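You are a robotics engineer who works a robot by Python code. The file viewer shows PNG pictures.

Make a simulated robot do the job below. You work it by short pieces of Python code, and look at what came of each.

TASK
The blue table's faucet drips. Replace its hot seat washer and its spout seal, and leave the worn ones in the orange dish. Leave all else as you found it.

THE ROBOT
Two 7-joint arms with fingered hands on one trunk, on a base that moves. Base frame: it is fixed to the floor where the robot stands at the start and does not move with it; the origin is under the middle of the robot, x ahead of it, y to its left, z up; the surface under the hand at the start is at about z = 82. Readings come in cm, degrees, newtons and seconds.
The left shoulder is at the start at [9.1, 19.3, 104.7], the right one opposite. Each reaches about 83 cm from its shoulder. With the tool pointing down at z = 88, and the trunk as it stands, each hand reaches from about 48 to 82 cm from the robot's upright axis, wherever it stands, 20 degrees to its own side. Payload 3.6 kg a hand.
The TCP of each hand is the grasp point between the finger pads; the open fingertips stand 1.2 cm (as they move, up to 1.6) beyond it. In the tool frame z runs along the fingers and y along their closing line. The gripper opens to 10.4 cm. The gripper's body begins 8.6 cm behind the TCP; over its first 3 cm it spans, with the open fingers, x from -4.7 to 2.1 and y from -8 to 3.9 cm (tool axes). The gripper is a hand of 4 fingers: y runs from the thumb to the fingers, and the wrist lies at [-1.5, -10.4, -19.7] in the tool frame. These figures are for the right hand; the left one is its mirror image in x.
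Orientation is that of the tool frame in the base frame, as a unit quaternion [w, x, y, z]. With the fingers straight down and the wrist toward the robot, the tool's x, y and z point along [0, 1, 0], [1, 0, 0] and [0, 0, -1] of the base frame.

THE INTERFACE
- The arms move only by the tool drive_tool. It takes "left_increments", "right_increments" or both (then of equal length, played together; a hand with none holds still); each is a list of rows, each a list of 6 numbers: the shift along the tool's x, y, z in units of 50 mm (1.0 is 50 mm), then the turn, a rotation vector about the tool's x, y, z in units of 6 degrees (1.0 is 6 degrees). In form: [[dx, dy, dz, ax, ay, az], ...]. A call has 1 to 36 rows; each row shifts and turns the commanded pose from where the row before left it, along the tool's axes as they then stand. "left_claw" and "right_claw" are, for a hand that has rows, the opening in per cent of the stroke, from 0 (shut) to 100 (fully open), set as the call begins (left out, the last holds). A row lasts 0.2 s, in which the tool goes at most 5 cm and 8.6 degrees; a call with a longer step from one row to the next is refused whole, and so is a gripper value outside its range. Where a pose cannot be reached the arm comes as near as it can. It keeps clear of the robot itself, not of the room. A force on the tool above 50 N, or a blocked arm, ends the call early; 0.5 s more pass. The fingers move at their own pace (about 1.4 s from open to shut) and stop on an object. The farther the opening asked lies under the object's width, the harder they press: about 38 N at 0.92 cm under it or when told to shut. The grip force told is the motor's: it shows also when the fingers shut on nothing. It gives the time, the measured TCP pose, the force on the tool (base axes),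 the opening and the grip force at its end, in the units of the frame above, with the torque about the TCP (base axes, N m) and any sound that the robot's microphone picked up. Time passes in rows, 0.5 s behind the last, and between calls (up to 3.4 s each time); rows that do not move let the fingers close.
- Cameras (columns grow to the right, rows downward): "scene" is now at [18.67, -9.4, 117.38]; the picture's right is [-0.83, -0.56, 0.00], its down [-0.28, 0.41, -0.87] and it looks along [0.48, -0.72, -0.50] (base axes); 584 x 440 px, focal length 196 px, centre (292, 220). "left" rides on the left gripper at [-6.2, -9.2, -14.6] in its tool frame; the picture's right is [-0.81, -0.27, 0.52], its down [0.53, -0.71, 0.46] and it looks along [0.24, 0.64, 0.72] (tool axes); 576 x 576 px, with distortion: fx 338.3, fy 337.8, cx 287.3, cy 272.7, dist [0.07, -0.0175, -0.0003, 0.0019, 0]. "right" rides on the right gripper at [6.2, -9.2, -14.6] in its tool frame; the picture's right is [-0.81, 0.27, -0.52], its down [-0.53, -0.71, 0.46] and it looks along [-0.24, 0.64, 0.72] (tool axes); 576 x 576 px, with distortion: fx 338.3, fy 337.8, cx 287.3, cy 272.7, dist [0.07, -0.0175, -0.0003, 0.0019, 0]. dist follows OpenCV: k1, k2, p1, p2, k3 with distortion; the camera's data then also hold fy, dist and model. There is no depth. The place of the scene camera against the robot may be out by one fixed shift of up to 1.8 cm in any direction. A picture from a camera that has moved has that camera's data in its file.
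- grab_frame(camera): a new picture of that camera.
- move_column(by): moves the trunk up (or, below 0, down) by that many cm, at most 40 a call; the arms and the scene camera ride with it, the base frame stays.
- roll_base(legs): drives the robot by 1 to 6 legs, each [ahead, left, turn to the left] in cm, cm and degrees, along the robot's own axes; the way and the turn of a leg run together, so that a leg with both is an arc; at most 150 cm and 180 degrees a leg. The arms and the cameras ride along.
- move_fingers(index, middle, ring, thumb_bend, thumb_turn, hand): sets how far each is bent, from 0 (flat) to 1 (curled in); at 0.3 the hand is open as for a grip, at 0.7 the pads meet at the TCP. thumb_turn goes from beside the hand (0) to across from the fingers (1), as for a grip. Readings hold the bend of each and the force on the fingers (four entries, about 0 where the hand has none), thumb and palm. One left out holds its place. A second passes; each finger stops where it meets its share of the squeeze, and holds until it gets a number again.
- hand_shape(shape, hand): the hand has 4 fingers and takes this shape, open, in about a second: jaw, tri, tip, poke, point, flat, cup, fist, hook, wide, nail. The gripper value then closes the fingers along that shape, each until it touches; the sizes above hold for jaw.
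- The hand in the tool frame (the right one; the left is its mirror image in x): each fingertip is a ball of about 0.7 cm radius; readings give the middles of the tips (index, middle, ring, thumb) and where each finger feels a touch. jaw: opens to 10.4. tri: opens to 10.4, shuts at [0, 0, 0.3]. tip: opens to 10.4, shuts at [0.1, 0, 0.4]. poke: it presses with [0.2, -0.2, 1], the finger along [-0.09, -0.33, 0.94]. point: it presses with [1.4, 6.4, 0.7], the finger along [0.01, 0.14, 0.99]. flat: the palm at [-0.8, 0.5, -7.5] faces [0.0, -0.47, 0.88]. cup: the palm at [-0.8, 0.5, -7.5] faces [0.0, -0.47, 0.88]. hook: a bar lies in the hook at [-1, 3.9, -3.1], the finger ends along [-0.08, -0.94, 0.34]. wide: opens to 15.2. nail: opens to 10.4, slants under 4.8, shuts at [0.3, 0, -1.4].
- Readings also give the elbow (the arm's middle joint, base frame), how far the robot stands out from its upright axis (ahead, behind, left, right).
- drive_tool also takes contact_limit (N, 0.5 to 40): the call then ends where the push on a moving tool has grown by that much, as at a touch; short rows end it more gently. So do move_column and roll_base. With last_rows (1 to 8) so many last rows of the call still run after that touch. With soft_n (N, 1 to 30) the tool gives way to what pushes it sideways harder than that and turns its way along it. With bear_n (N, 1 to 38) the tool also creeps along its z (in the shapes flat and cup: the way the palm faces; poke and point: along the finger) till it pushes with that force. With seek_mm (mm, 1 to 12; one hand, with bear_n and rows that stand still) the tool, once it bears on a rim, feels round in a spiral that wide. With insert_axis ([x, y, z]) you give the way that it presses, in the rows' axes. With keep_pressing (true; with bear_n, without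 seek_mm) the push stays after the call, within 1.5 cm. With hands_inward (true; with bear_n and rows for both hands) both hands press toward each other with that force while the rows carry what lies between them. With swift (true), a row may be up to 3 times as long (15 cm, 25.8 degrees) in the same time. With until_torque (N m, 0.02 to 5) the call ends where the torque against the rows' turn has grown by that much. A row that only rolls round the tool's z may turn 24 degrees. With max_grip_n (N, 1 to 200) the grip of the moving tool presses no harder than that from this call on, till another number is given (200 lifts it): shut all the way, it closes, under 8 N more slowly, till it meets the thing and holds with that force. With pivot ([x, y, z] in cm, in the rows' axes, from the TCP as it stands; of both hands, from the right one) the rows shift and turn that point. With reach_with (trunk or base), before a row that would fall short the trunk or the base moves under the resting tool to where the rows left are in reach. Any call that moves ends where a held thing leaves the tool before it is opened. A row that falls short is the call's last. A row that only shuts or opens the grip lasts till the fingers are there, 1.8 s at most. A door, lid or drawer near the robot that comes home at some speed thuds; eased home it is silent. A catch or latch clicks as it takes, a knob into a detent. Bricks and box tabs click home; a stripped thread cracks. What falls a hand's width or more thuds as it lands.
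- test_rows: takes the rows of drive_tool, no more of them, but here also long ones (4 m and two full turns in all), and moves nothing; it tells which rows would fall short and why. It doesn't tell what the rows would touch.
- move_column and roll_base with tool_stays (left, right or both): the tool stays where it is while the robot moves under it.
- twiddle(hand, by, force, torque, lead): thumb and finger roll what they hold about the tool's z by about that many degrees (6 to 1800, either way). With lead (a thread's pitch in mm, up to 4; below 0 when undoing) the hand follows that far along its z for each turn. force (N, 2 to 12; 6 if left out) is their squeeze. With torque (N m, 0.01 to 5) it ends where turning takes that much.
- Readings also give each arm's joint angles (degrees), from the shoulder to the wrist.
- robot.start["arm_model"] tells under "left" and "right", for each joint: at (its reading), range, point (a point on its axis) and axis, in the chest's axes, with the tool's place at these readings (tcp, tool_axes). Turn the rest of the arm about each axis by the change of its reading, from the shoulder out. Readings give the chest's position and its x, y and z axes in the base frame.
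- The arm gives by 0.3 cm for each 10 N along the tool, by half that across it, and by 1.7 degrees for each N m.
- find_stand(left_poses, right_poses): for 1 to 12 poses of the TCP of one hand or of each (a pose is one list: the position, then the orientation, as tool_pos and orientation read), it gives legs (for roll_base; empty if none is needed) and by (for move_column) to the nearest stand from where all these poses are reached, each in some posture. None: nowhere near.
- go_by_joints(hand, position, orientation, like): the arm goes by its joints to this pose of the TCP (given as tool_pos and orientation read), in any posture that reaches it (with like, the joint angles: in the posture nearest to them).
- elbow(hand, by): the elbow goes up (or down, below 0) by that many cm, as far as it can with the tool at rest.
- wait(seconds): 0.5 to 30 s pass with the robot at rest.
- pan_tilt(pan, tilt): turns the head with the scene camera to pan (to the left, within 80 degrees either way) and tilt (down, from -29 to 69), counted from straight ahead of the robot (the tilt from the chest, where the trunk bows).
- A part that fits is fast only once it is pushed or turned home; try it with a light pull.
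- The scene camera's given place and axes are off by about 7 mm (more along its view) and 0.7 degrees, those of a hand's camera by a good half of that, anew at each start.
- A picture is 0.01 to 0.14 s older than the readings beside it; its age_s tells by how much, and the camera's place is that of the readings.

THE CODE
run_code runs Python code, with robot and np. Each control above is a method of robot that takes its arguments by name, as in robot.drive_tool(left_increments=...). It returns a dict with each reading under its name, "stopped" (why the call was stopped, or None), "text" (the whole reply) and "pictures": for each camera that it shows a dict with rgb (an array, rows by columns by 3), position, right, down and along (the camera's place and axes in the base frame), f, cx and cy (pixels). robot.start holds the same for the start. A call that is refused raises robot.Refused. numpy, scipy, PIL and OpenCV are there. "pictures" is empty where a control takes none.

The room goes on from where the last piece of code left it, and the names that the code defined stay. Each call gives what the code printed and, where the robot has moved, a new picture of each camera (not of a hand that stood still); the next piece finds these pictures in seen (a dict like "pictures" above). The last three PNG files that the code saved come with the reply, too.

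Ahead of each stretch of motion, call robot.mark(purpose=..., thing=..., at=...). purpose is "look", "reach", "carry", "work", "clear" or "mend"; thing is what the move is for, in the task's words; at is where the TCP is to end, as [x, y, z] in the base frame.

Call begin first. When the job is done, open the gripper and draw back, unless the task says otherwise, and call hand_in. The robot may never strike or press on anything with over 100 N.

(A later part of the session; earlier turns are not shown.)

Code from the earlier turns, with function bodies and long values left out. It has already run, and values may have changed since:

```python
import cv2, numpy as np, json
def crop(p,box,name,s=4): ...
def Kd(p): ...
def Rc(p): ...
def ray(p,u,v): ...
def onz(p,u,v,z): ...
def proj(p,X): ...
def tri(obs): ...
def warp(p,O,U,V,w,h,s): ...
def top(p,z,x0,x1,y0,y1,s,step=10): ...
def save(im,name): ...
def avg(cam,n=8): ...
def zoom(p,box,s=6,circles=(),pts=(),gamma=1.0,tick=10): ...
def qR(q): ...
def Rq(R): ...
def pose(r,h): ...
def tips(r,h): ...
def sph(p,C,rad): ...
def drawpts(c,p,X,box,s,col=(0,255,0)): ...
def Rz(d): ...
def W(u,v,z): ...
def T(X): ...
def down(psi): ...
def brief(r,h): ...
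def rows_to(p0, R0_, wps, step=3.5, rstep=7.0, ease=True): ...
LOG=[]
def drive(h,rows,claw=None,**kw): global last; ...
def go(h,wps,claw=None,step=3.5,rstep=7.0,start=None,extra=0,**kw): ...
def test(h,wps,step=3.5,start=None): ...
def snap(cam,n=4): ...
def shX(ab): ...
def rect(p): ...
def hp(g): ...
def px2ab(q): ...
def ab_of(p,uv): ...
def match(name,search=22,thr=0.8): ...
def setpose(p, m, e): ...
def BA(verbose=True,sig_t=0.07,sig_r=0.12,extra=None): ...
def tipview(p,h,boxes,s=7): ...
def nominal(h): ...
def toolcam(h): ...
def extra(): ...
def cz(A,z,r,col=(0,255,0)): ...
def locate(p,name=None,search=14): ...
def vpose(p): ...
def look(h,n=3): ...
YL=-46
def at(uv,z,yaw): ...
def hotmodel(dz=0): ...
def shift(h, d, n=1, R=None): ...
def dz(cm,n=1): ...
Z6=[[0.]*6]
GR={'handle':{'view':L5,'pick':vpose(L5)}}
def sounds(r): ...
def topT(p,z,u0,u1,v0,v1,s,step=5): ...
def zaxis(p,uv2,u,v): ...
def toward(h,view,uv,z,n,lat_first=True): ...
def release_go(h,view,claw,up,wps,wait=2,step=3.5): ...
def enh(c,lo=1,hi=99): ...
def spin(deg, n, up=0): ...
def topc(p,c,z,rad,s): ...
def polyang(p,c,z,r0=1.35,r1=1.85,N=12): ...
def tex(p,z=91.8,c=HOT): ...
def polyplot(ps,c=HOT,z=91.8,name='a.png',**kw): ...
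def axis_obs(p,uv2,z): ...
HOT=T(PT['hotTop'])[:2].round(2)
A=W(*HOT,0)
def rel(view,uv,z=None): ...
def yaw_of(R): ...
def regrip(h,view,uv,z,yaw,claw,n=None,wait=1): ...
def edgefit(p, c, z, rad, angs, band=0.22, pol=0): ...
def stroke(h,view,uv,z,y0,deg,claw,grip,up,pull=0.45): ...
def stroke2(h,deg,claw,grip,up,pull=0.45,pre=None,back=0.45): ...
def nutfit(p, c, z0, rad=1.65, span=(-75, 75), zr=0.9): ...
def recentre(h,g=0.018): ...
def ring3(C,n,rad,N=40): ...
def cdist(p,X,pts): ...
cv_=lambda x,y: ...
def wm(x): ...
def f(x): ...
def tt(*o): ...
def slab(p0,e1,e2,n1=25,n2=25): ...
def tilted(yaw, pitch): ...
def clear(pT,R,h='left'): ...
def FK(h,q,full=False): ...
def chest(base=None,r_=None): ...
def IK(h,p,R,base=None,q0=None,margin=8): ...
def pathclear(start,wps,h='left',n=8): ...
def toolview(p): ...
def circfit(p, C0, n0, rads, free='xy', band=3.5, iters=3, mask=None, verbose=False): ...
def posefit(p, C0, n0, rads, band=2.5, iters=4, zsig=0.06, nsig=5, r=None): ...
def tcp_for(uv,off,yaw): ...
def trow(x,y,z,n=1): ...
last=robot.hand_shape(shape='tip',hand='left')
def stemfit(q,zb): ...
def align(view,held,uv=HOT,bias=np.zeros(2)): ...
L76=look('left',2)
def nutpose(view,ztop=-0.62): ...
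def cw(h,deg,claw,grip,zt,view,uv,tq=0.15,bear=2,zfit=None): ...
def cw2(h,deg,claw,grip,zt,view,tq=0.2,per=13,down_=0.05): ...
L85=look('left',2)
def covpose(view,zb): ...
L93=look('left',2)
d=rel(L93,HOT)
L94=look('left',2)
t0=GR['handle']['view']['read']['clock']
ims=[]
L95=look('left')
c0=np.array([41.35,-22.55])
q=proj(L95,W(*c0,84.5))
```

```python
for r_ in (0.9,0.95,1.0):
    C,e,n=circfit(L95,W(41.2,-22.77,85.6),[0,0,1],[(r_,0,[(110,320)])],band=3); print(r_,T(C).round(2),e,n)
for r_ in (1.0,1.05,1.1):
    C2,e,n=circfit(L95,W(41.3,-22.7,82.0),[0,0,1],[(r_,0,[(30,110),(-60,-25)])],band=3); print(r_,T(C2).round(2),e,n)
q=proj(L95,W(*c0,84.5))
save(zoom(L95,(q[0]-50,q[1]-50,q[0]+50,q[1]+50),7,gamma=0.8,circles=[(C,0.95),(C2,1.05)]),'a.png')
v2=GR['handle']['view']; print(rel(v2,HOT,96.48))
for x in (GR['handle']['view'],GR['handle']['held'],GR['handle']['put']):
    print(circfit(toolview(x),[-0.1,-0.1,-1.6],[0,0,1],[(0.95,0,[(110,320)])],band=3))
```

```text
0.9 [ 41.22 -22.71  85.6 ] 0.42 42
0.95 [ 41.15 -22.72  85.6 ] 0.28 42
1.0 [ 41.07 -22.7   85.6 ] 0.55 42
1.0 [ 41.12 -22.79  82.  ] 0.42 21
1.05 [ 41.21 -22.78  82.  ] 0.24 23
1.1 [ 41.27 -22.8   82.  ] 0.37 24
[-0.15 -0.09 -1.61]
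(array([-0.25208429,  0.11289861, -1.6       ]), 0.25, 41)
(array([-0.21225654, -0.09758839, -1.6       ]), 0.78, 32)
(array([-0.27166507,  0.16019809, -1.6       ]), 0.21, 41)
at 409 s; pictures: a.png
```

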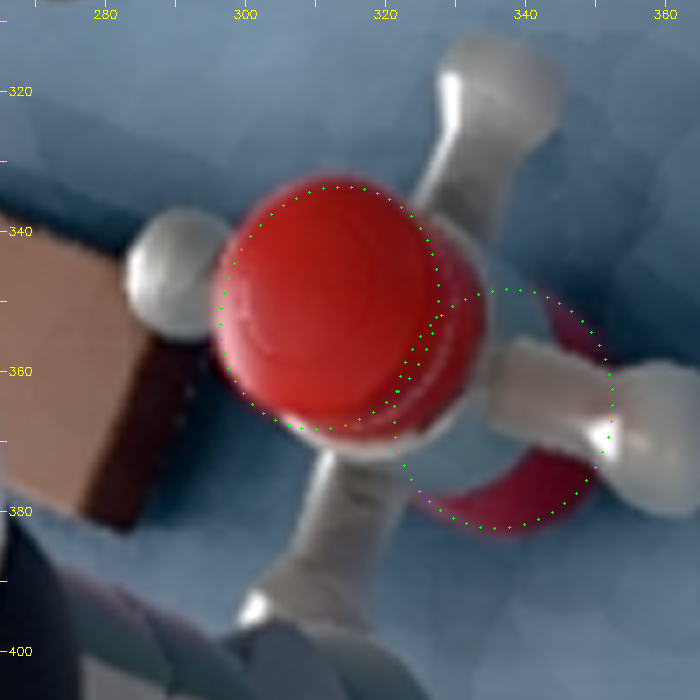

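```python
ch=np.array([41.2,-22.76]); tg=tcp_for(ch,(-0.08,0),YL)
drive('left',toward('left',L95,tg,84.05,4),claw=36)
L96=look('left',2); d=rel(L96,ch); print(d)
```

```text
left t 409.8 T [ 40.98 -22.84  84.07] yaw -46.1 tilt [-0.3 -0.3] F(tool) [-0.   0.  -0.4] tq [-0.04 -0.01  0.  ] gap 3.75 grip 0.1 ff [0.1, 0.1, 0.0, 0.1, 0.0, 0.0] stopped None
Lv116 n 27 med 0.07 e [ 0.04  0.03  0.01 -0.07  0.05 -0.03] vis T [ 41.   -22.89  84.03] yaw -45.9 tilt [-0.1 -0.2]
[ 0.23  0.04 -0.  ]
at 410 s; pictures: scene, left
```

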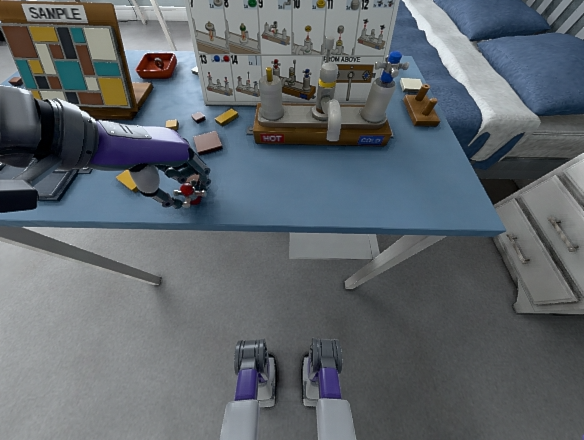

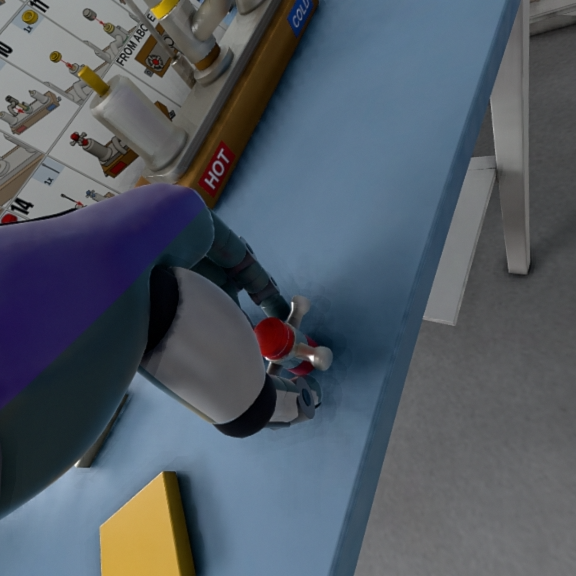

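```python
drive('left',trow(0.22,0.03,0)+Z6*3,claw=0,max_grip_n=16)
L97=look('left',2); print(rel(L97,ch))
robot.mark(purpose="carry",thing="hot handle",at=[float(x) for x in W(*HOT,94.9)])
p,R=vpose(L97); t=T(p); tg=tcp_for(HOT,(-0.1,0),YL)
go('left',[at(t[:2],87,YL),at((46,-26),95.5,YL),at((55,-33),98.3,YL),at(tg,97.6,YL)],start=(p,R))
L98=look('left'); print(rel(L98,HOT))
save(np.hstack([zoom(toolview(x),(235,280,375,420),4,gamma=0.8) for x in (GR['handle']['view'],L97,L98)]),'b.png')
```

```text
left t 411.1 T [ 41.2  -22.74  84.06] yaw -46.0 tilt [-0.3 -0.3] F(tool) [ 0.3 -0.2 -0. ] tq [ 0.02 -0.02 -0.01] gap 1.52 grip 15.6 ff [10.5, 0.1, 0.0, 0.1, 10.5, 0.0] stopped None
Lv117 n 27 med 0.07 e [ 0.08  0.06 -0.02 -0.04  0.   -0.09] vis T [ 41.3  -22.69  83.99] yaw -46.0 tilt [-0.1 -0.1]
[-0.12 -0.01  0.  ]
left t 413.6 T [ 59.6  -36.11  97.42] yaw -46.1 tilt [-0.5  0.4] F(tool) [ 0.2 -0.6  0.9] tq [-0.01  0.04 -0.  ] gap 1.29 grip 16.1 ff [15.4, 0.0, 0.1, 0.0, 15.5, 0.0] stopped None
Lv118 n 72 med 0.06 e [-0.01  0.08  0.11  0.05  0.04 -0.02] vis T [ 59.5  -36.15  97.35] yaw -46.1 tilt [-0.3  0.4]
[ 0.05 -0.06  0.  ]
at 414 s; pictures: scene, left, b.png
```

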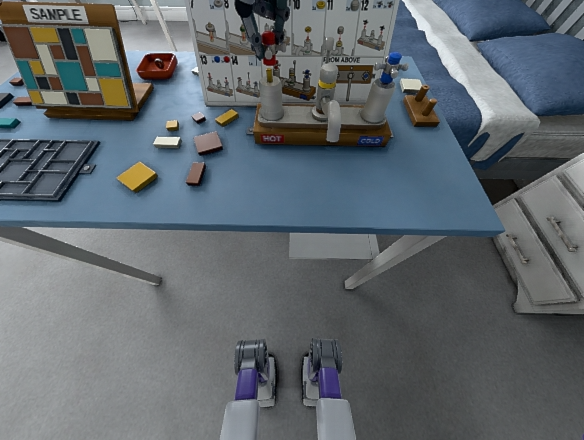

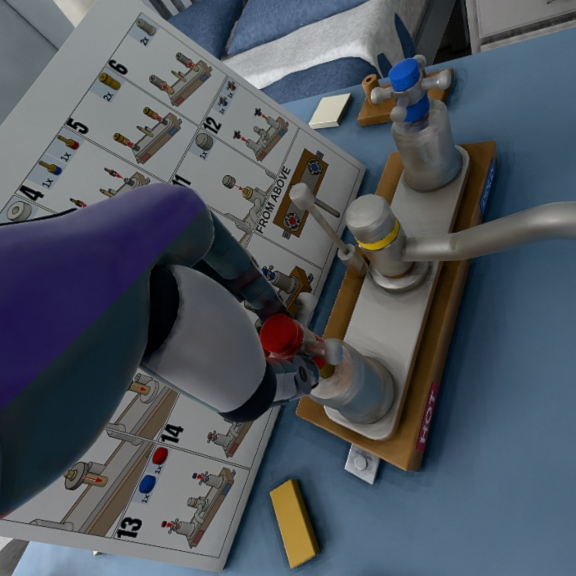

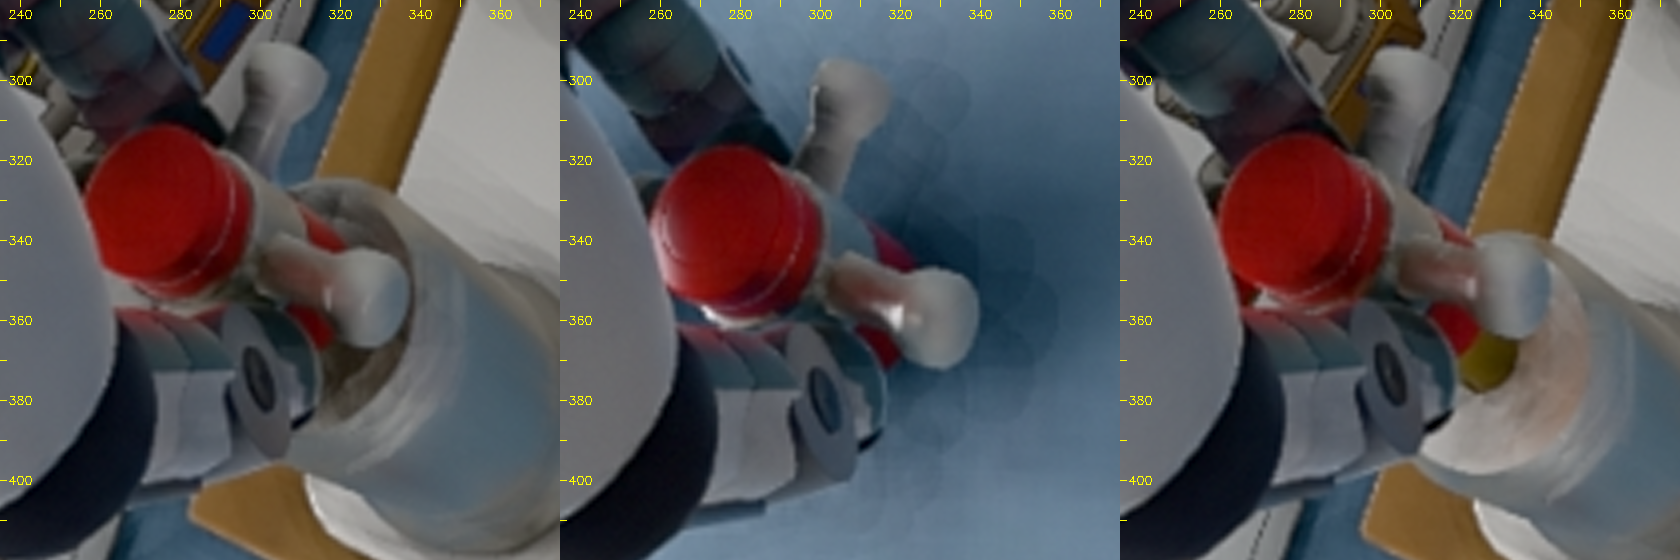

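```python
ims=[]
for x in (GR['handle']['view'],L97,L98):
    tv=toolview(x)
    a=circfit(tv,[-0.25,0.05,-1.6],[0,0,1],[(0.95,0,[(130,310)])],band=3)
    b=circfit(tv,[-0.2,0.0,2.0],[0,0,1],[(1.05,0,[(35,80),(-65,-30)])],band=3)
    print(a[0].round(2),a[1:],b[0].round(2),b[1:],rel(x,HOT)[:2])
    ims.append(zoom(tv,(250,300,345,385),6,gamma=0.7,circles=[(a[0],0.95),(b[0],1.05)]))
save(np.hstack(ims),'b.png')
```

```text
[-0.28  0.1  -1.6 ] (0.36, 36) [-0.07  0.14  2.  ] (0.34, 15) [-0.15 -0.09]
[-0.24 -0.19 -1.6 ] (0.44, 35) [-0.16 -0.11  2.  ] (0.17, 17) [ 3.8  22.27]
[-0.4  -0.13 -1.6 ] (0.39, 35) [-0.26 -0.1   2.  ] (0.46, 15) [ 0.05 -0.06]
at 414 s; pictures: b.png
```

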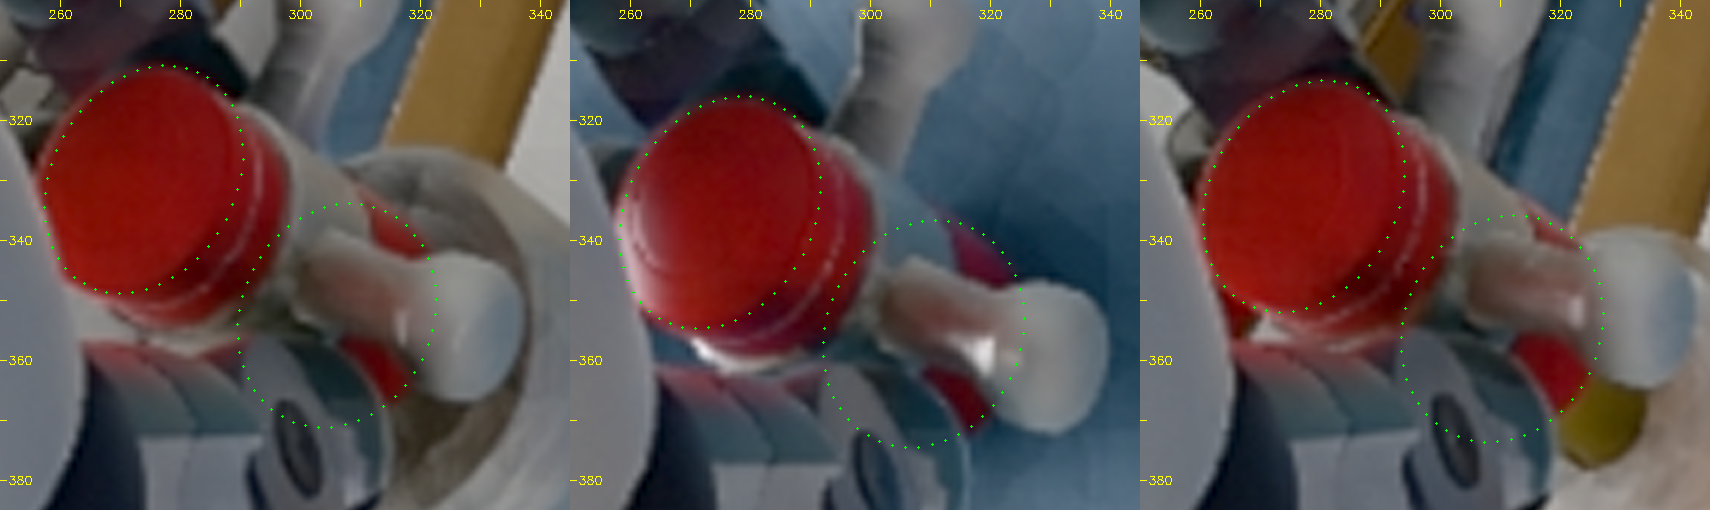

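```python
drive('left',trow(0.22,-0.02,0.4)+trow(0,0,0.3))
L99=look('left'); 
tv=toolview(L99)
a=circfit(tv,[-0.4,-0.1,-1.6],[0,0,1],[(0.95,0,[(130,310)])],band=3)
b=circfit(tv,[-0.26,-0.1,2.0],[0,0,1],[(1.05,0,[(35,80),(-65,-30)])],band=3)
print(a[0].round(2),a[1:],b[0].round(2),b[1:],rel(L99,HOT)[:2])
save(zoom(L99,(250,300,365,405),6,gamma=0.7,circles=[cz(A,94.34,0.47),cz(A,92.55,0.6),cz(A,T(vpose(L99)[0])[2]-2.0,1.05,(255,255,0))]),'b.png')
```

```text
left t 414.3 T [ 59.76 -36.02  96.68] yaw -46.0 tilt [-0.3  0.3] F(tool) [-0.2  1.1  1.1] tq [-0.03  0.01 -0.  ] gap 1.25 grip 16.2 ff [15.6, 0.1, 0.0, 0.0, 15.3, 0.0] stopped None
Lv119 n 75 med 0.06 e [-0.06 -0.01  0.05  0.02  0.04  0.  ] vis T [ 59.7  -35.9   96.67] yaw -46.1 tilt [-0.2  0.3]
[-0.31 -0.08 -1.6 ] (0.48, 34) [-0.07 -0.09  2.  ] (0.21, 16) [-0.27 -0.02]
at 414 s; pictures: scene, left, b.png
```

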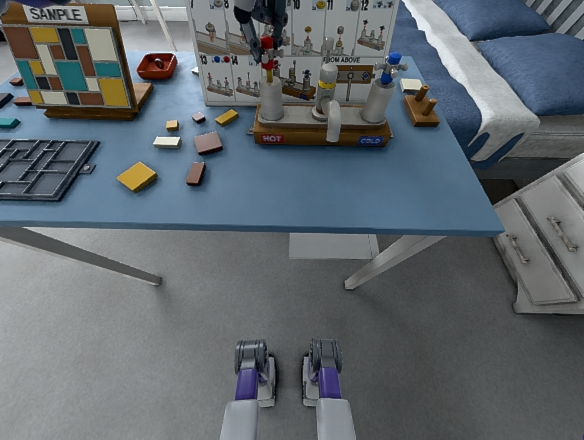

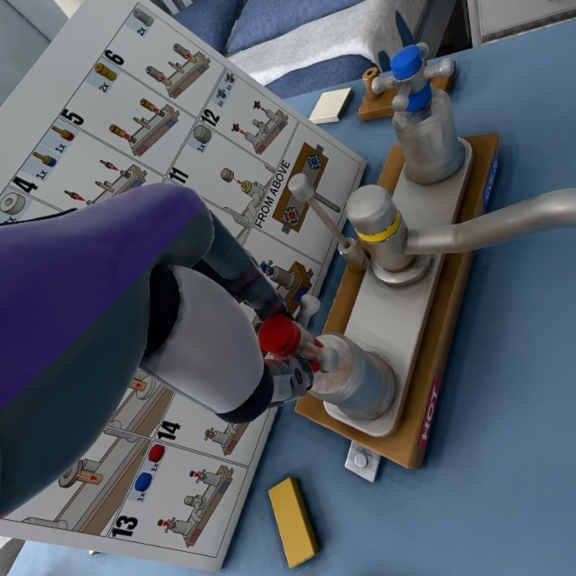

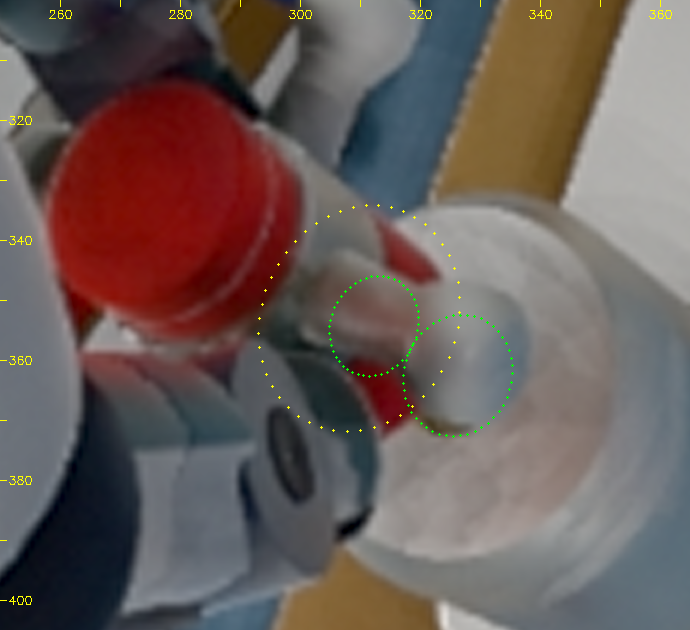

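```python
def hfit(v):
    tv=toolview(v)
    a=circfit(tv,[-0.33,-0.1,-1.6],[0,0,1],[(0.95,0,[(130,310)])],band=3)
    b=circfit(tv,[-0.15,-0.1,2.0],[0,0,1],[(1.05,0,[(35,80),(-65,-30)])],band=3)
    print(a[0].round(2),a[1:],b[0].round(2),b[1:],rel(v,HOT)[:2]); return a[0],b[0]
L100=look('left'); hfit(L100)
print(last['left_finger tips'] if 'left_finger tips' in last else [k for k in last if 'left' in k])
save(np.hstack([zoom(x,(250,300,365,405),5,gamma=0.7,circles=[cz(A,94.34,0.47),cz(A,T(vpose(x)[0])[2]-2.0,1.05,(255,255,0))]) for x in (L98,L99,L100)]),'b.png')
```

```text
Lv120 n 75 med 0.05 e [-0.06 -0.01  0.05  0.02  0.04  0.  ] vis T [ 59.7  -35.9   96.67] yaw -46.1 tilt [-0.2  0.3]
[-0.31 -0.07 -1.6 ] (0.35, 33) [-0.05 -0.09  2.  ] (0.21, 16) [-0.27 -0.02]
['left_tool_pos', 'left_orientation', 'left_contact_force', 'left_ft_torque', 'left_finger_gap', 'left_grip_force', 'left_shape', 'left_bend', 'left_finger forces', 'left_fingertips', 'left_touch', 'left_joint angles', 'left_elbow', "left joints allow a turn about the tool's z of", 'trunk travel left (down, up)']
at 414 s; pictures: b.png
```

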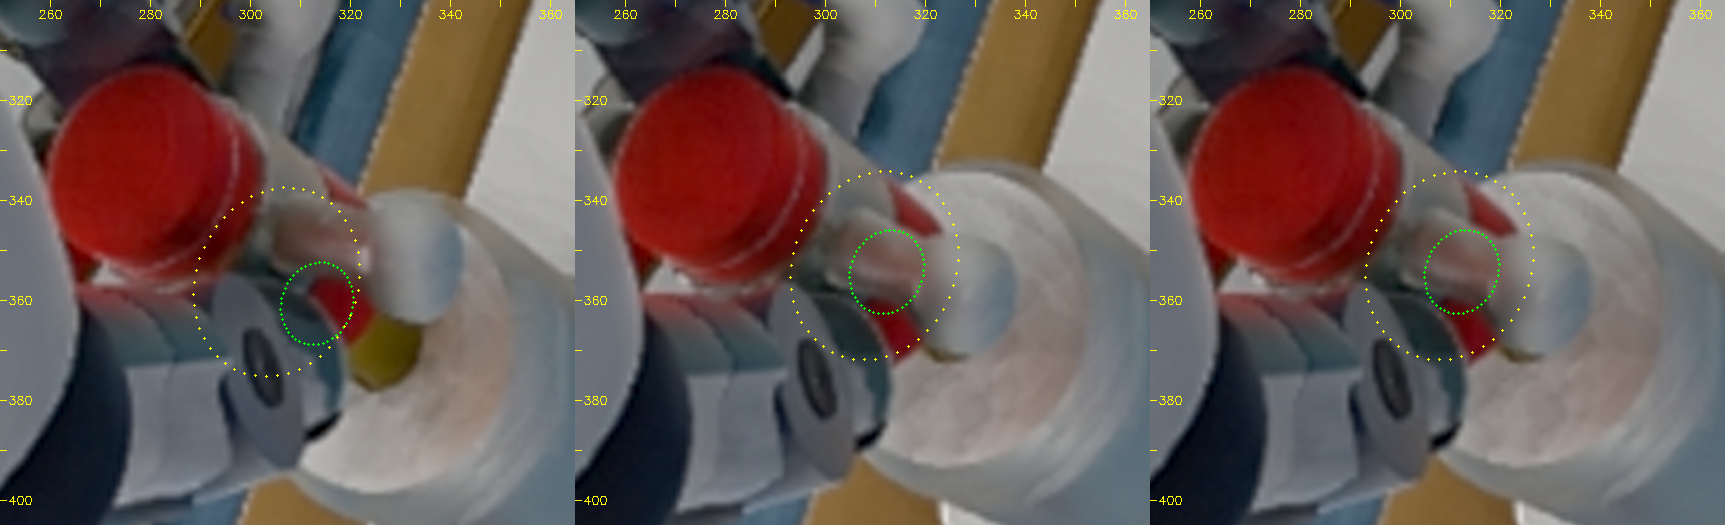

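```python
drive('left',trow(-0.17,0.0,0.1)+trow(0,0,0.5,2)+trow(0,0,1.4,4),contact_limit=3.5); sounds(last)
L101=look('left'); hfit(L101)
save(np.hstack([zoom(x,(240,285,365,405),5,gamma=0.7,circles=[cz(A,92.55,0.6),cz(A,T(vpose(x)[0])[2]-2.0,1.05,(255,255,0))]) for x in (GR['handle']['view'],L101)]),'b.png')
```

```text
left t 415.8 T [ 59.42 -36.12  96.39] yaw -45.9 tilt [-0.2  0.3] F(tool) [ 0.2  0.2 -1.6] tq [-0.03 -0.03 -0.01] gap 1.25 grip 15.8 ff [15.0, 0.1, 0.0, 0.0, 14.9, 0.0] stopped stopped in row 5 (left hand): the force on the tool changed by as much as was asked; the commanded pose now lies on the row's line, as far along as the tool got
Lv121 n 72 med 0.05 e [ 0.04  0.06 -0.03  0.06  0.06  0.11] vis T [ 59.45 -36.05  96.39] yaw -46.1 tilt [-0.2  0.3]
[-0.34 -0.07 -1.6 ] (0.4, 33) [-0.14 -0.14  2.  ] (0.19, 15) [0.02 0.05]
at 416 s; pictures: scene, left, b.png
```

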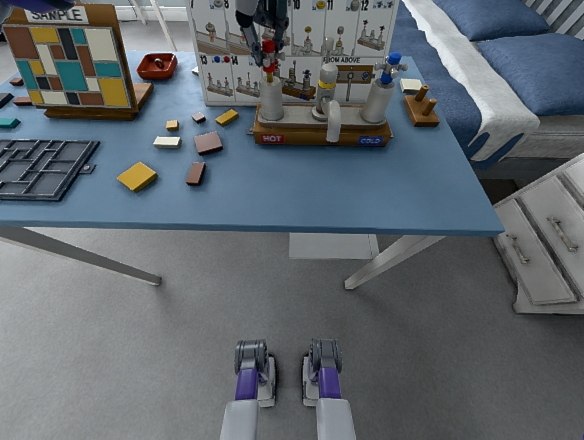

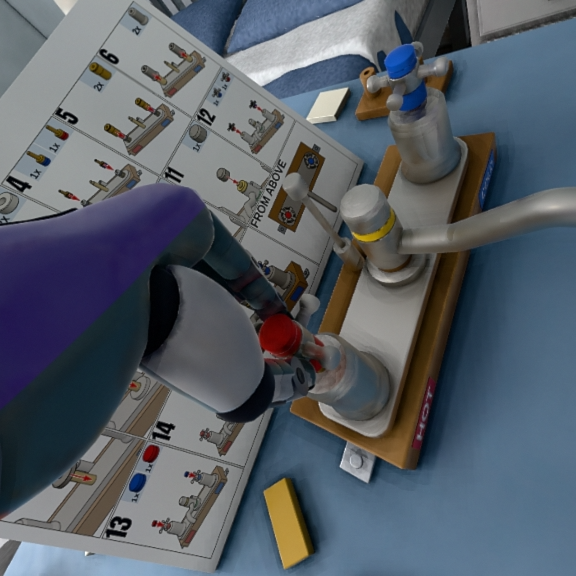

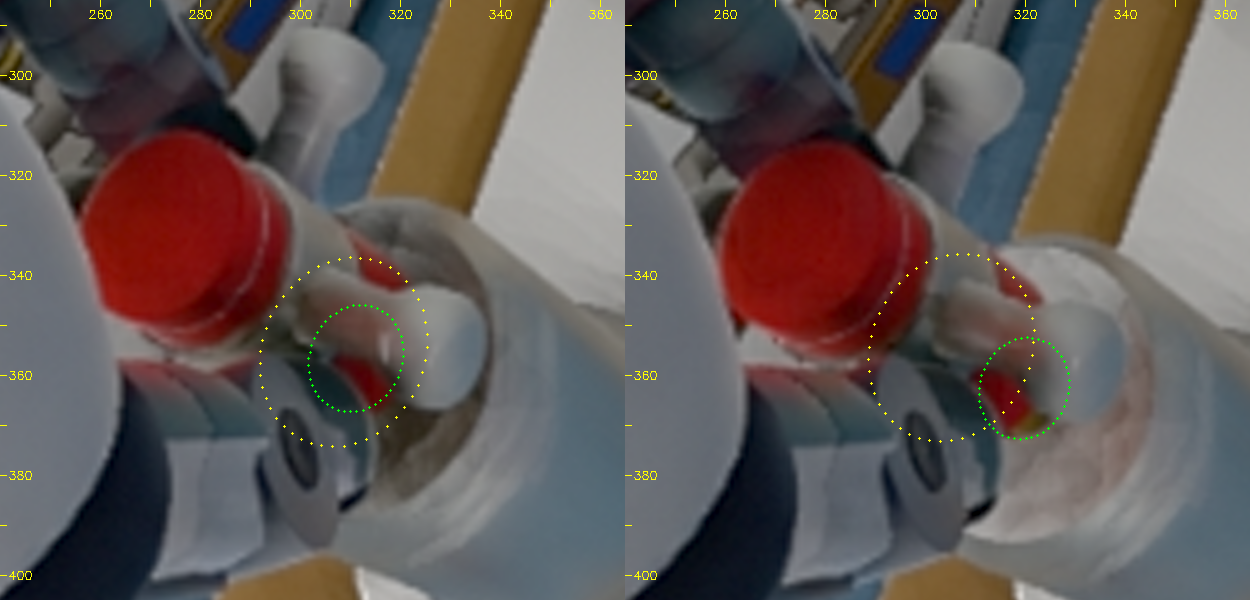

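```python
ims=[]
for x in (L76,L85,L93,L95,L98,GR['handle']['held']):
    q=proj(x,W(*HOT,93.5))
    C,e,n=circfit(x,W(*HOT,94.34),[0,0,1],[(0.45,0,[(120,330)])],band=3); print(T(C).round(2),e,n)
    ims.append(zoom(x,(q[0]-25,q[1]-25,q[0]+25,q[1]+25),6,gamma=0.8,circles=[cz(A,94.34,0.45)]))
save(np.hstack(ims),'a.png')
ims=[]
for x in (GR['handle']['view'],L101,L99):
    C,e,n=circfit(x,W(*HOT,92.55),[0,0,1],[(1.75,0,[(-70,-30),(10,70)])],band=4); print('cover top',T(C).round(2),e,n)
    ims.append(zoom(x,(280,300,390,410),5,gamma=0.8,circles=[cz(A,92.55,1.75),cz(A,86.4,2.35)]))
save(np.hstack(ims),'b.png')
```

```text
[ 59.56 -36.1   94.34] 0.27 41
[ 59.42 -36.25  94.34] 0.74 36
[ 59.32 -36.09  94.34] 0.78 36
[ 59.29 -35.89  94.34] 0.31 53
[ 59.32 -35.94  94.34] 0.35 37
[ 59.44 -36.06  94.34] 0.29 40
cover top [ 59.59 -36.06  92.55] 0.28 21
cover top [ 59.59 -36.05  92.55] 0.15 19
cover top [ 59.57 -36.04  92.55] 0.17 19
at 416 s; pictures: a.png, b.png
```

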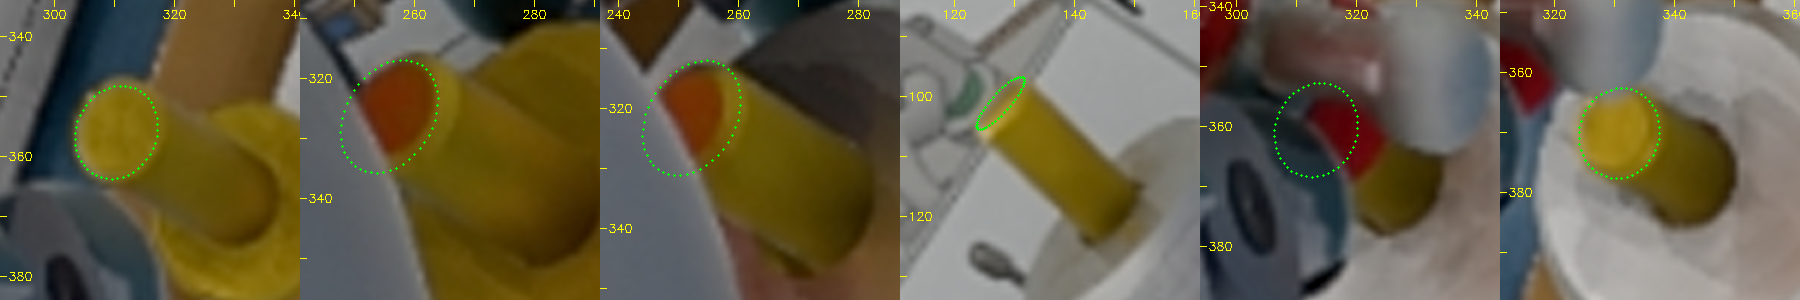

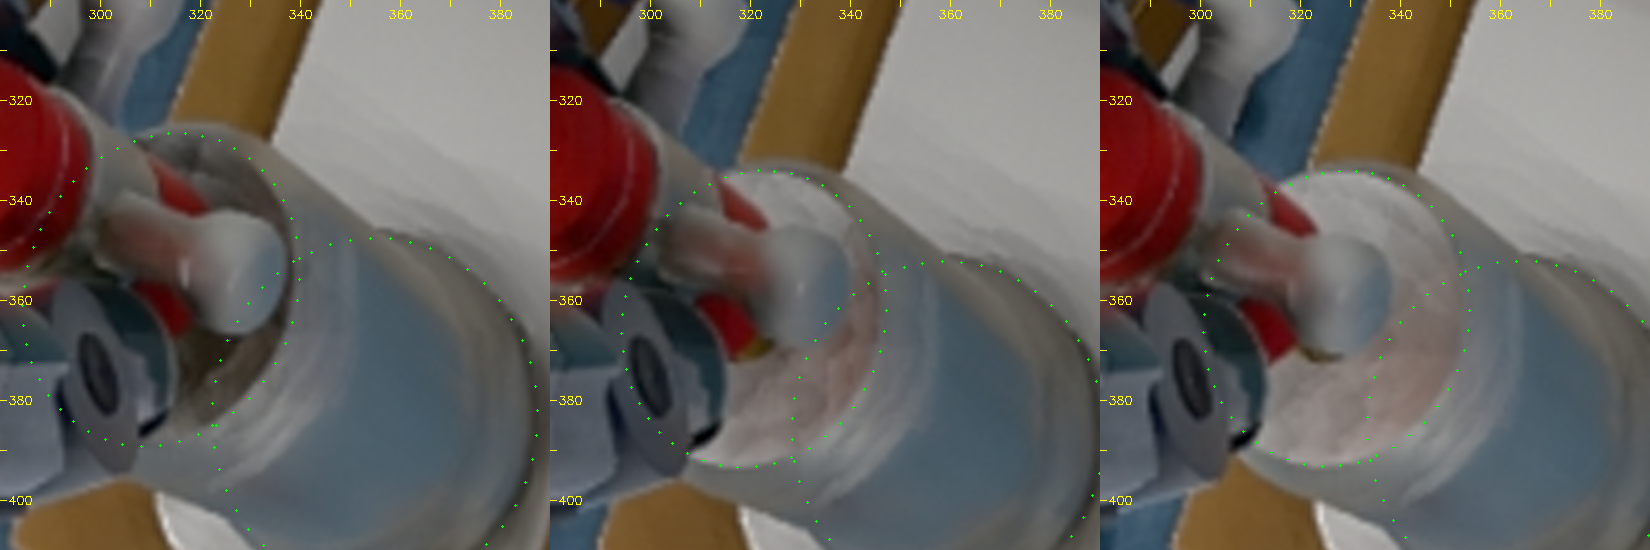

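```python
drive('left',trow(0.05,0.07,-0.05)+trow(0.04,0.07,0.0)+trow(0,0,0.4,2)+trow(0,0,1.3,4),contact_limit=3.5); sounds(last)
L102=look('left'); hfit(L102)
save(np.hstack([zoom(x,(240,285,365,405),5,gamma=0.7,circles=[cz(A,92.55,0.6),cz(A,T(vpose(x)[0])[2]-2.0,1.05,(255,255,0))]) for x in (GR['handle']['view'],L102)]),'b.png')
```

```text
left t 417.3 T [ 59.62 -35.96  96.45] yaw -46.1 tilt [-0.2  0.2] F(tool) [-0.3  0.  -1.1] tq [-0.04 -0.01  0.03] gap 1.25 grip 16.3 ff [14.9, 0.0, 0.0, 0.0, 14.9, 0.0] stopped stopped in row 5 (left hand): the force on the tool changed by as much as was asked; the commanded pose now lies on the row's line, as far along as the tool got
Lv122 n 73 med 0.05 e [-0.05  0.09  0.   -0.05 -0.07 -0.01] vis T [ 59.66 -35.94  96.39] yaw -46.1 tilt [-0.2  0.3]
[-0.34 -0.12 -1.6 ] (0.31, 35) [-0.18 -0.11  2.  ] (0.28, 16) [-0.2  -0.02]
at 417 s; pictures: scene, b.png
```

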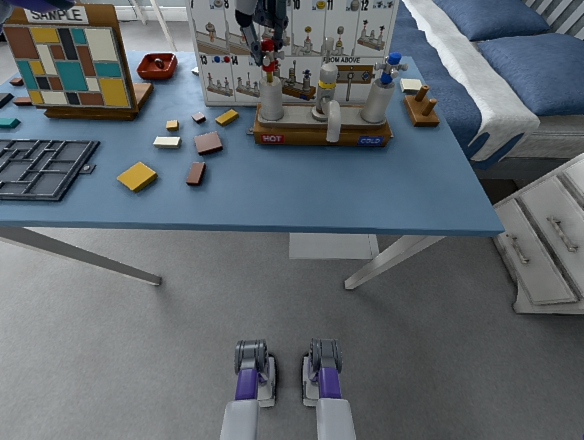

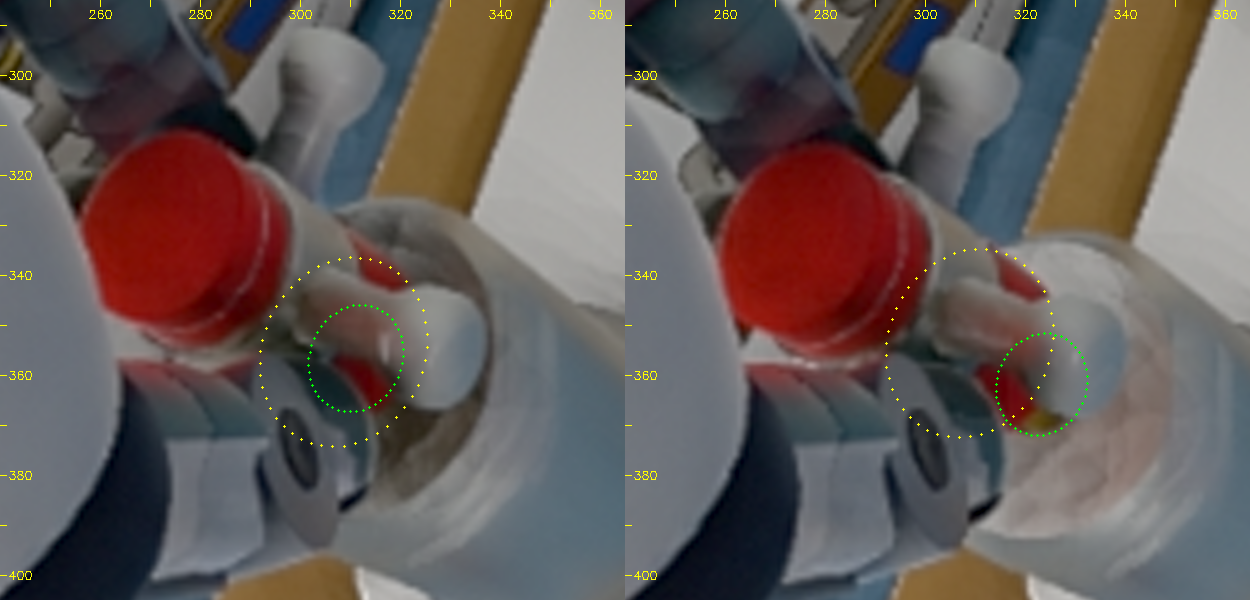

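```python
drive('left',trow(-0.02,0.07,0)+trow(0,0.07,0)+trow(0,0.06,0)+Z6*3,bear_n=3); sounds(last)
L103=look('left'); hfit(L103)
save(np.hstack([zoom(x,(240,285,365,405),5,gamma=0.7,circles=[cz(A,92.55,0.6),cz(A,T(vpose(x)[0])[2]-2.0,1.05,(255,255,0))]) for x in (GR['handle']['view'],L103)]),'b.png')
```

```text
left t 418.8 T [ 59.82 -36.29  96.14] yaw -46.0 tilt [-0.2  0.3] F(tool) [-0.4  0.2  0.5] tq [ 0.03 -0.02  0.03] gap 1.24 grip 16.0 ff [14.9, 0.0, 0.0, 0.0, 14.7, 0.0] stopped None
Lv123 n 73 med 0.04 e [-0.01 -0.02  0.08  0.01 -0.    0.05] vis T [ 59.85 -36.13  96.11] yaw -46.1 tilt [-0.2  0.4]
[-0.38 -0.14 -1.6 ] (0.36, 33) [-0.16 -0.14  2.  ] (0.29, 17) [-0.21 -0.29]
at 419 s; pictures: scene, left, b.png
```

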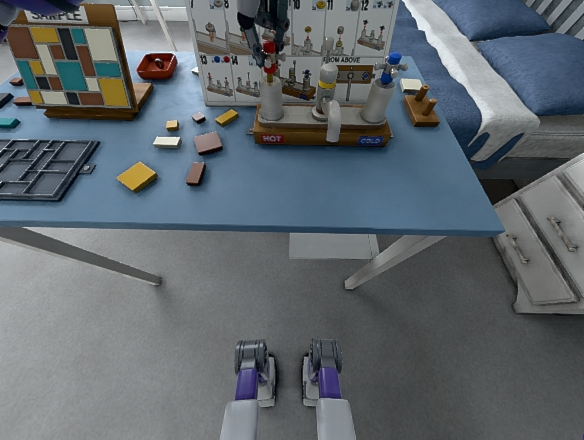

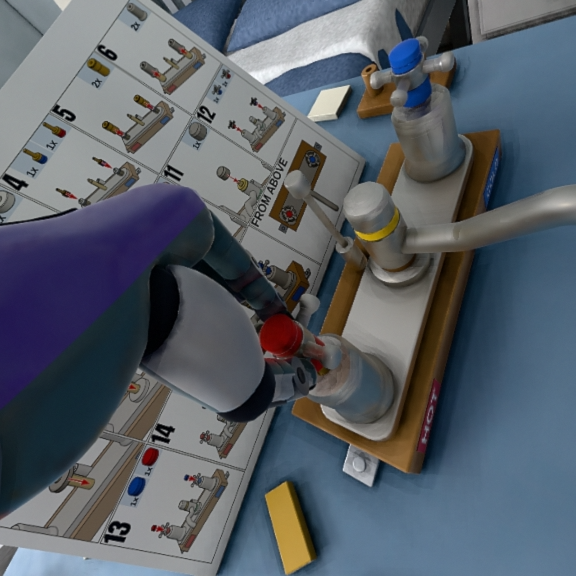

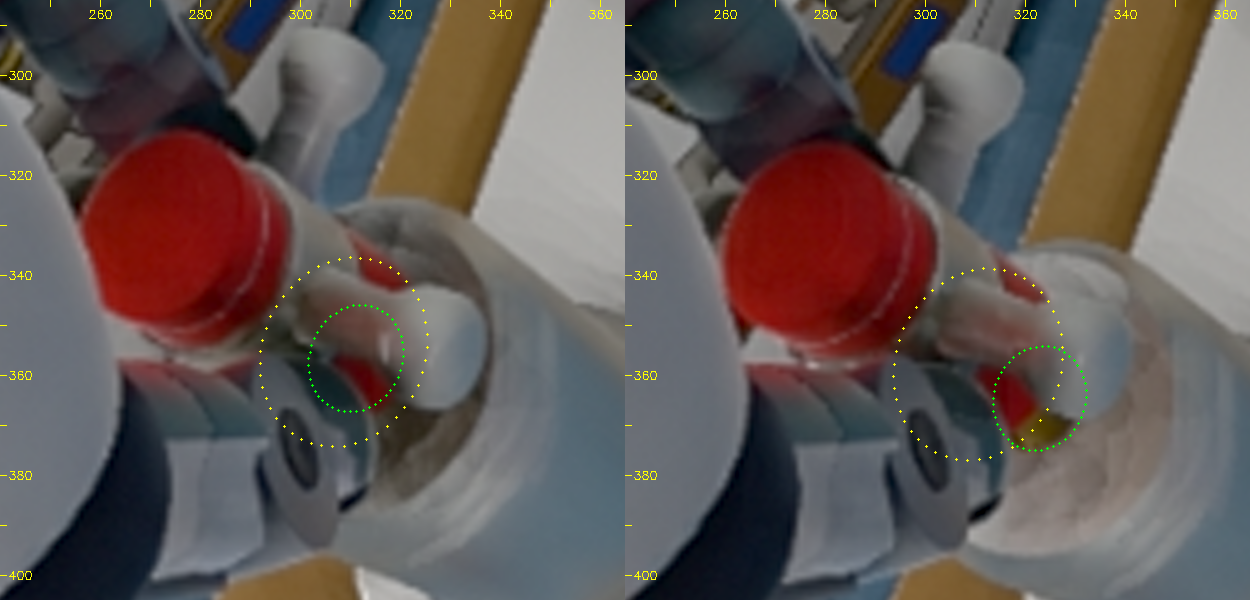

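```python
robot.mark(purpose="work",thing="hot handle",at=[float(x) for x in W(*HOT,94.85)])
drive('left',trow(0,-0.04,1.4,5),contact_limit=5,claw=0,max_grip_n=25); sounds(last)
L104=look('left'); hfit(L104)
save(np.hstack([zoom(x,(240,285,365,405),5,gamma=0.7,circles=[cz(A,92.55,1.75),cz(A,96.48,0.95,(255,255,0))]) for x in (GR['handle']['view'],L104)]),'b.png')
```

```text
left t 420.6 T [ 59.87 -36.09  95.02] yaw -46.0 tilt [0. 0.] F(tool) [ 0.1  1.2 -0.8] tq [-0.05 -0.05  0.  ] gap 1.02 grip 24.3 ff [24.6, 0.0, 0.0, 0.0, 23.4, 0.0] stopped stopped in row 5 (left hand): the force on the tool changed by as much as was asked; the commanded pose now lies on the row's line, as far along as the tool got
>> heard: snap
Lv124 n 70 med 0.05 e [ 0.01  0.   -0.06  0.06  0.04  0.05] vis T [ 59.84 -36.06  95.02] yaw -46.0 tilt [0.1 0.1]
[-0.4  -0.12 -1.6 ] (0.35, 35) [-0.04 -0.2   2.  ] (0.44, 14) [-0.25 -0.23]
at 421 s; pictures: scene, left, b.png
```

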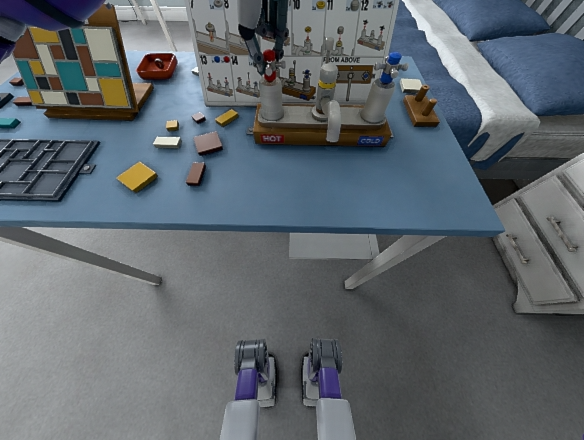

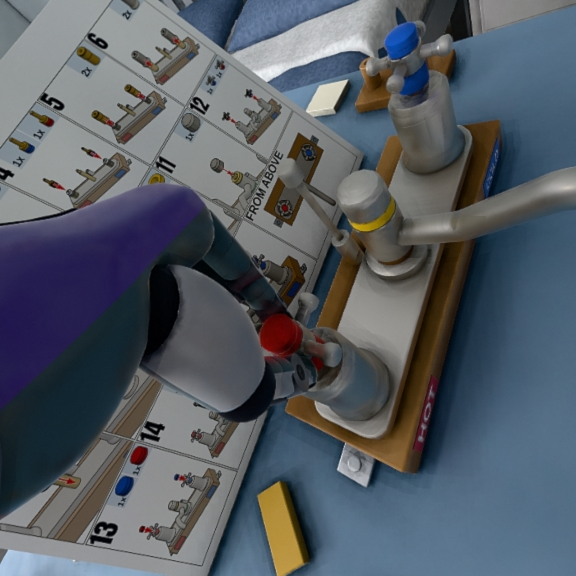

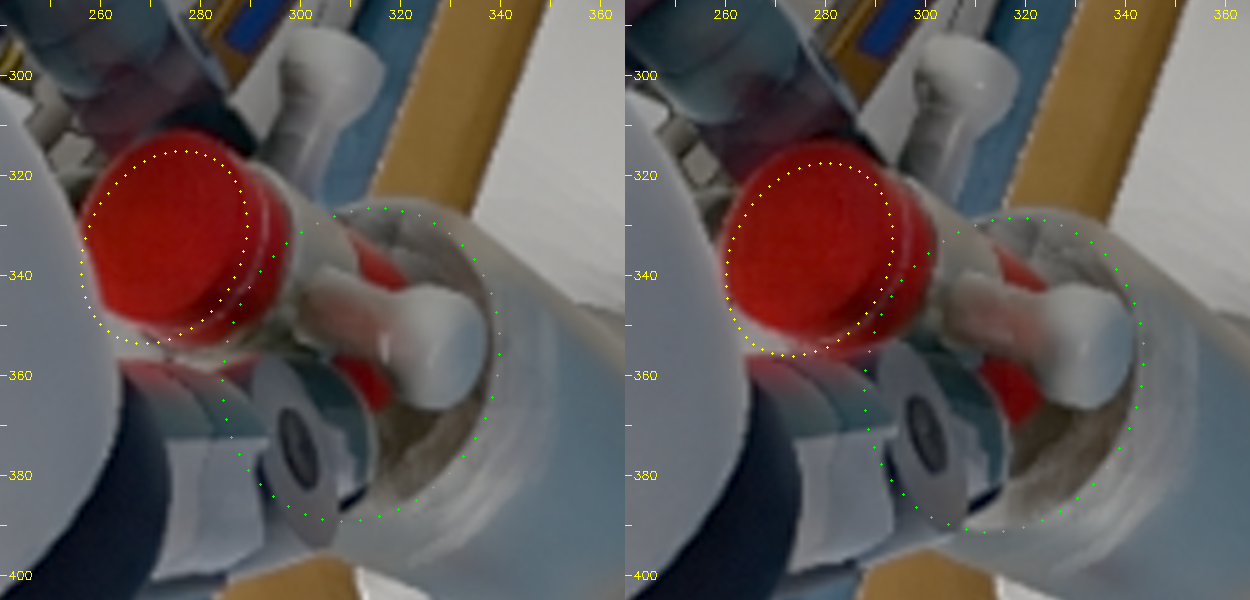

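```python
drive('left',Z6*3,bear_n=10); sounds(last)
drive('left',dz(0.6,6),contact_limit=12); sounds(last)
L105=look('left'); hfit(L105)
save(np.hstack([zoom(x,(240,285,365,405),5,gamma=0.7,circles=[cz(A,92.55,1.75),cz(A,96.48,0.95,(255,255,0))]) for x in (GR['handle']['view'],L105)]),'b.png')
```

```text
left t 421.3 T [ 59.82 -36.09  95.01] yaw -45.9 tilt [0.3 0. ] F(tool) [ 0.3 -0.5 -8.9] tq [ 0.   -0.04 -0.01] gap 1.01 grip 25.4 ff [25.3, 0.1, 0.0, 0.0, 25.6, 0.0] stopped None
left t 422.7 T [ 59.9  -36.07  95.16] yaw -46.0 tilt [-0.2  0.3] F(tool) [-0.6  0.9 -1.1] tq [-0.06 -0.02 -0.01] gap 1.01 grip 25.0 ff [24.5, 0.0, 0.1, 0.0, 23.7, 0.0] stopped None
Lv125 n 70 med 0.05 e [ 0.01  0.15  0.04  0.06 -0.03 -0.07] vis T [ 59.83 -36.09  95.01] yaw -46.0 tilt [-0.1  0.3]
[-0.37 -0.14 -1.6 ] (0.32, 35) [-0.19 -0.11  2.  ] (0.51, 16) [-0.22 -0.25]
at 423 s; pictures: scene, b.png
```

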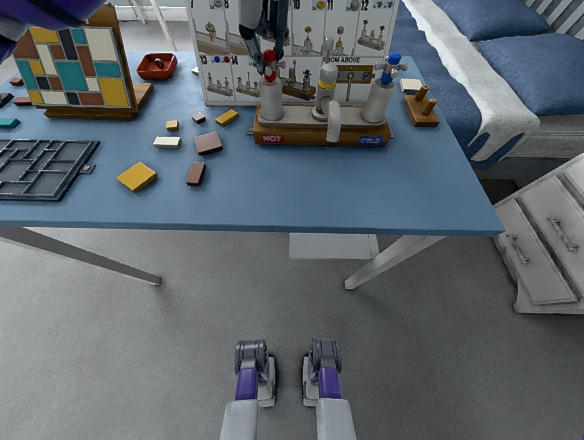

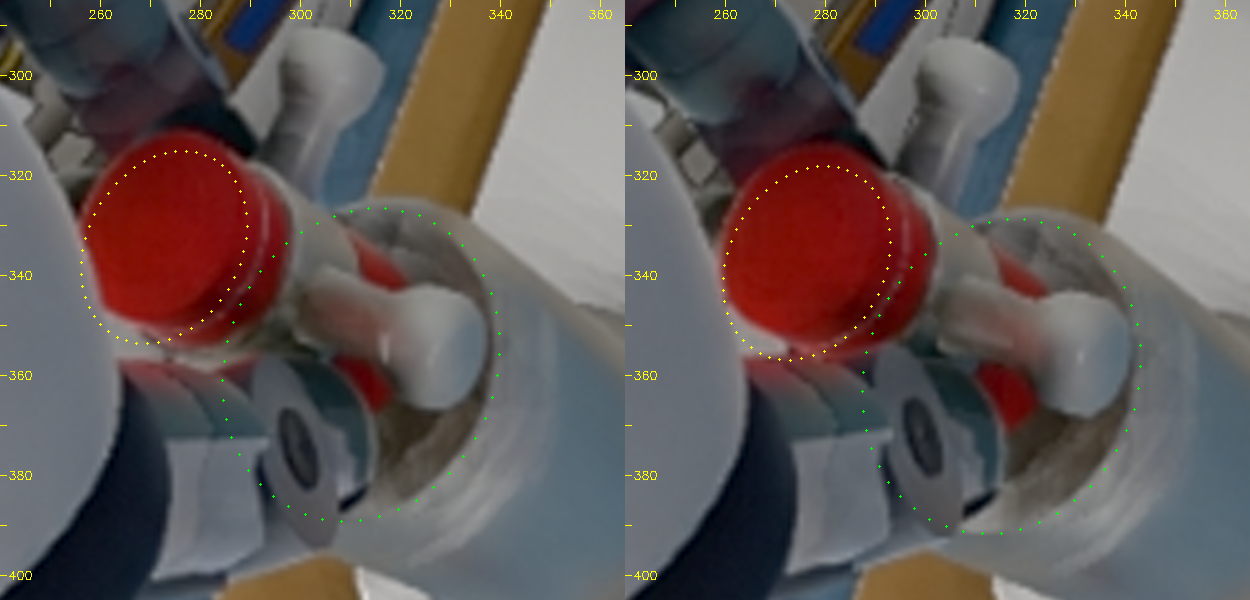

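```python
drive('left',dz(0.4,8),contact_limit=4.5); sounds(last)
L106=look('left'); hfit(L106)
save(np.hstack([zoom(x,(240,285,365,405),5,gamma=0.7,circles=[cz(A,92.55,1.75),cz(A,96.48,0.95,(255,255,0))]) for x in (GR['handle']['view'],L106)]),'b.png')
```

```text
left t 424.7 T [ 59.92 -35.95  95.  ] yaw -45.9 tilt [-0.1  0.2] F(tool) [-0.9 -0.5  2.2] tq [-0.08 -0.01 -0.02] gap 1.02 grip 24.6 ff [24.2, 0.0, 0.0, 0.0, 23.6, 0.0] stopped stopped in row 7 (left hand): the force on the tool changed by as much as was asked; the commanded pose now lies on the row's line, as far along as the tool got
Lv126 n 71 med 0.05 e [-0.03  0.05  0.01 -0.03 -0.1   0.13] vis T [ 59.92 -36.06  95.03] yaw -46.0 tilt [-0.1  0.3]
[-0.37 -0.15 -1.6 ] (0.23, 35) [-0.22 -0.12  2.  ] (0.12, 16) [-0.31 -0.28]
at 425 s; pictures: scene, b.png
```

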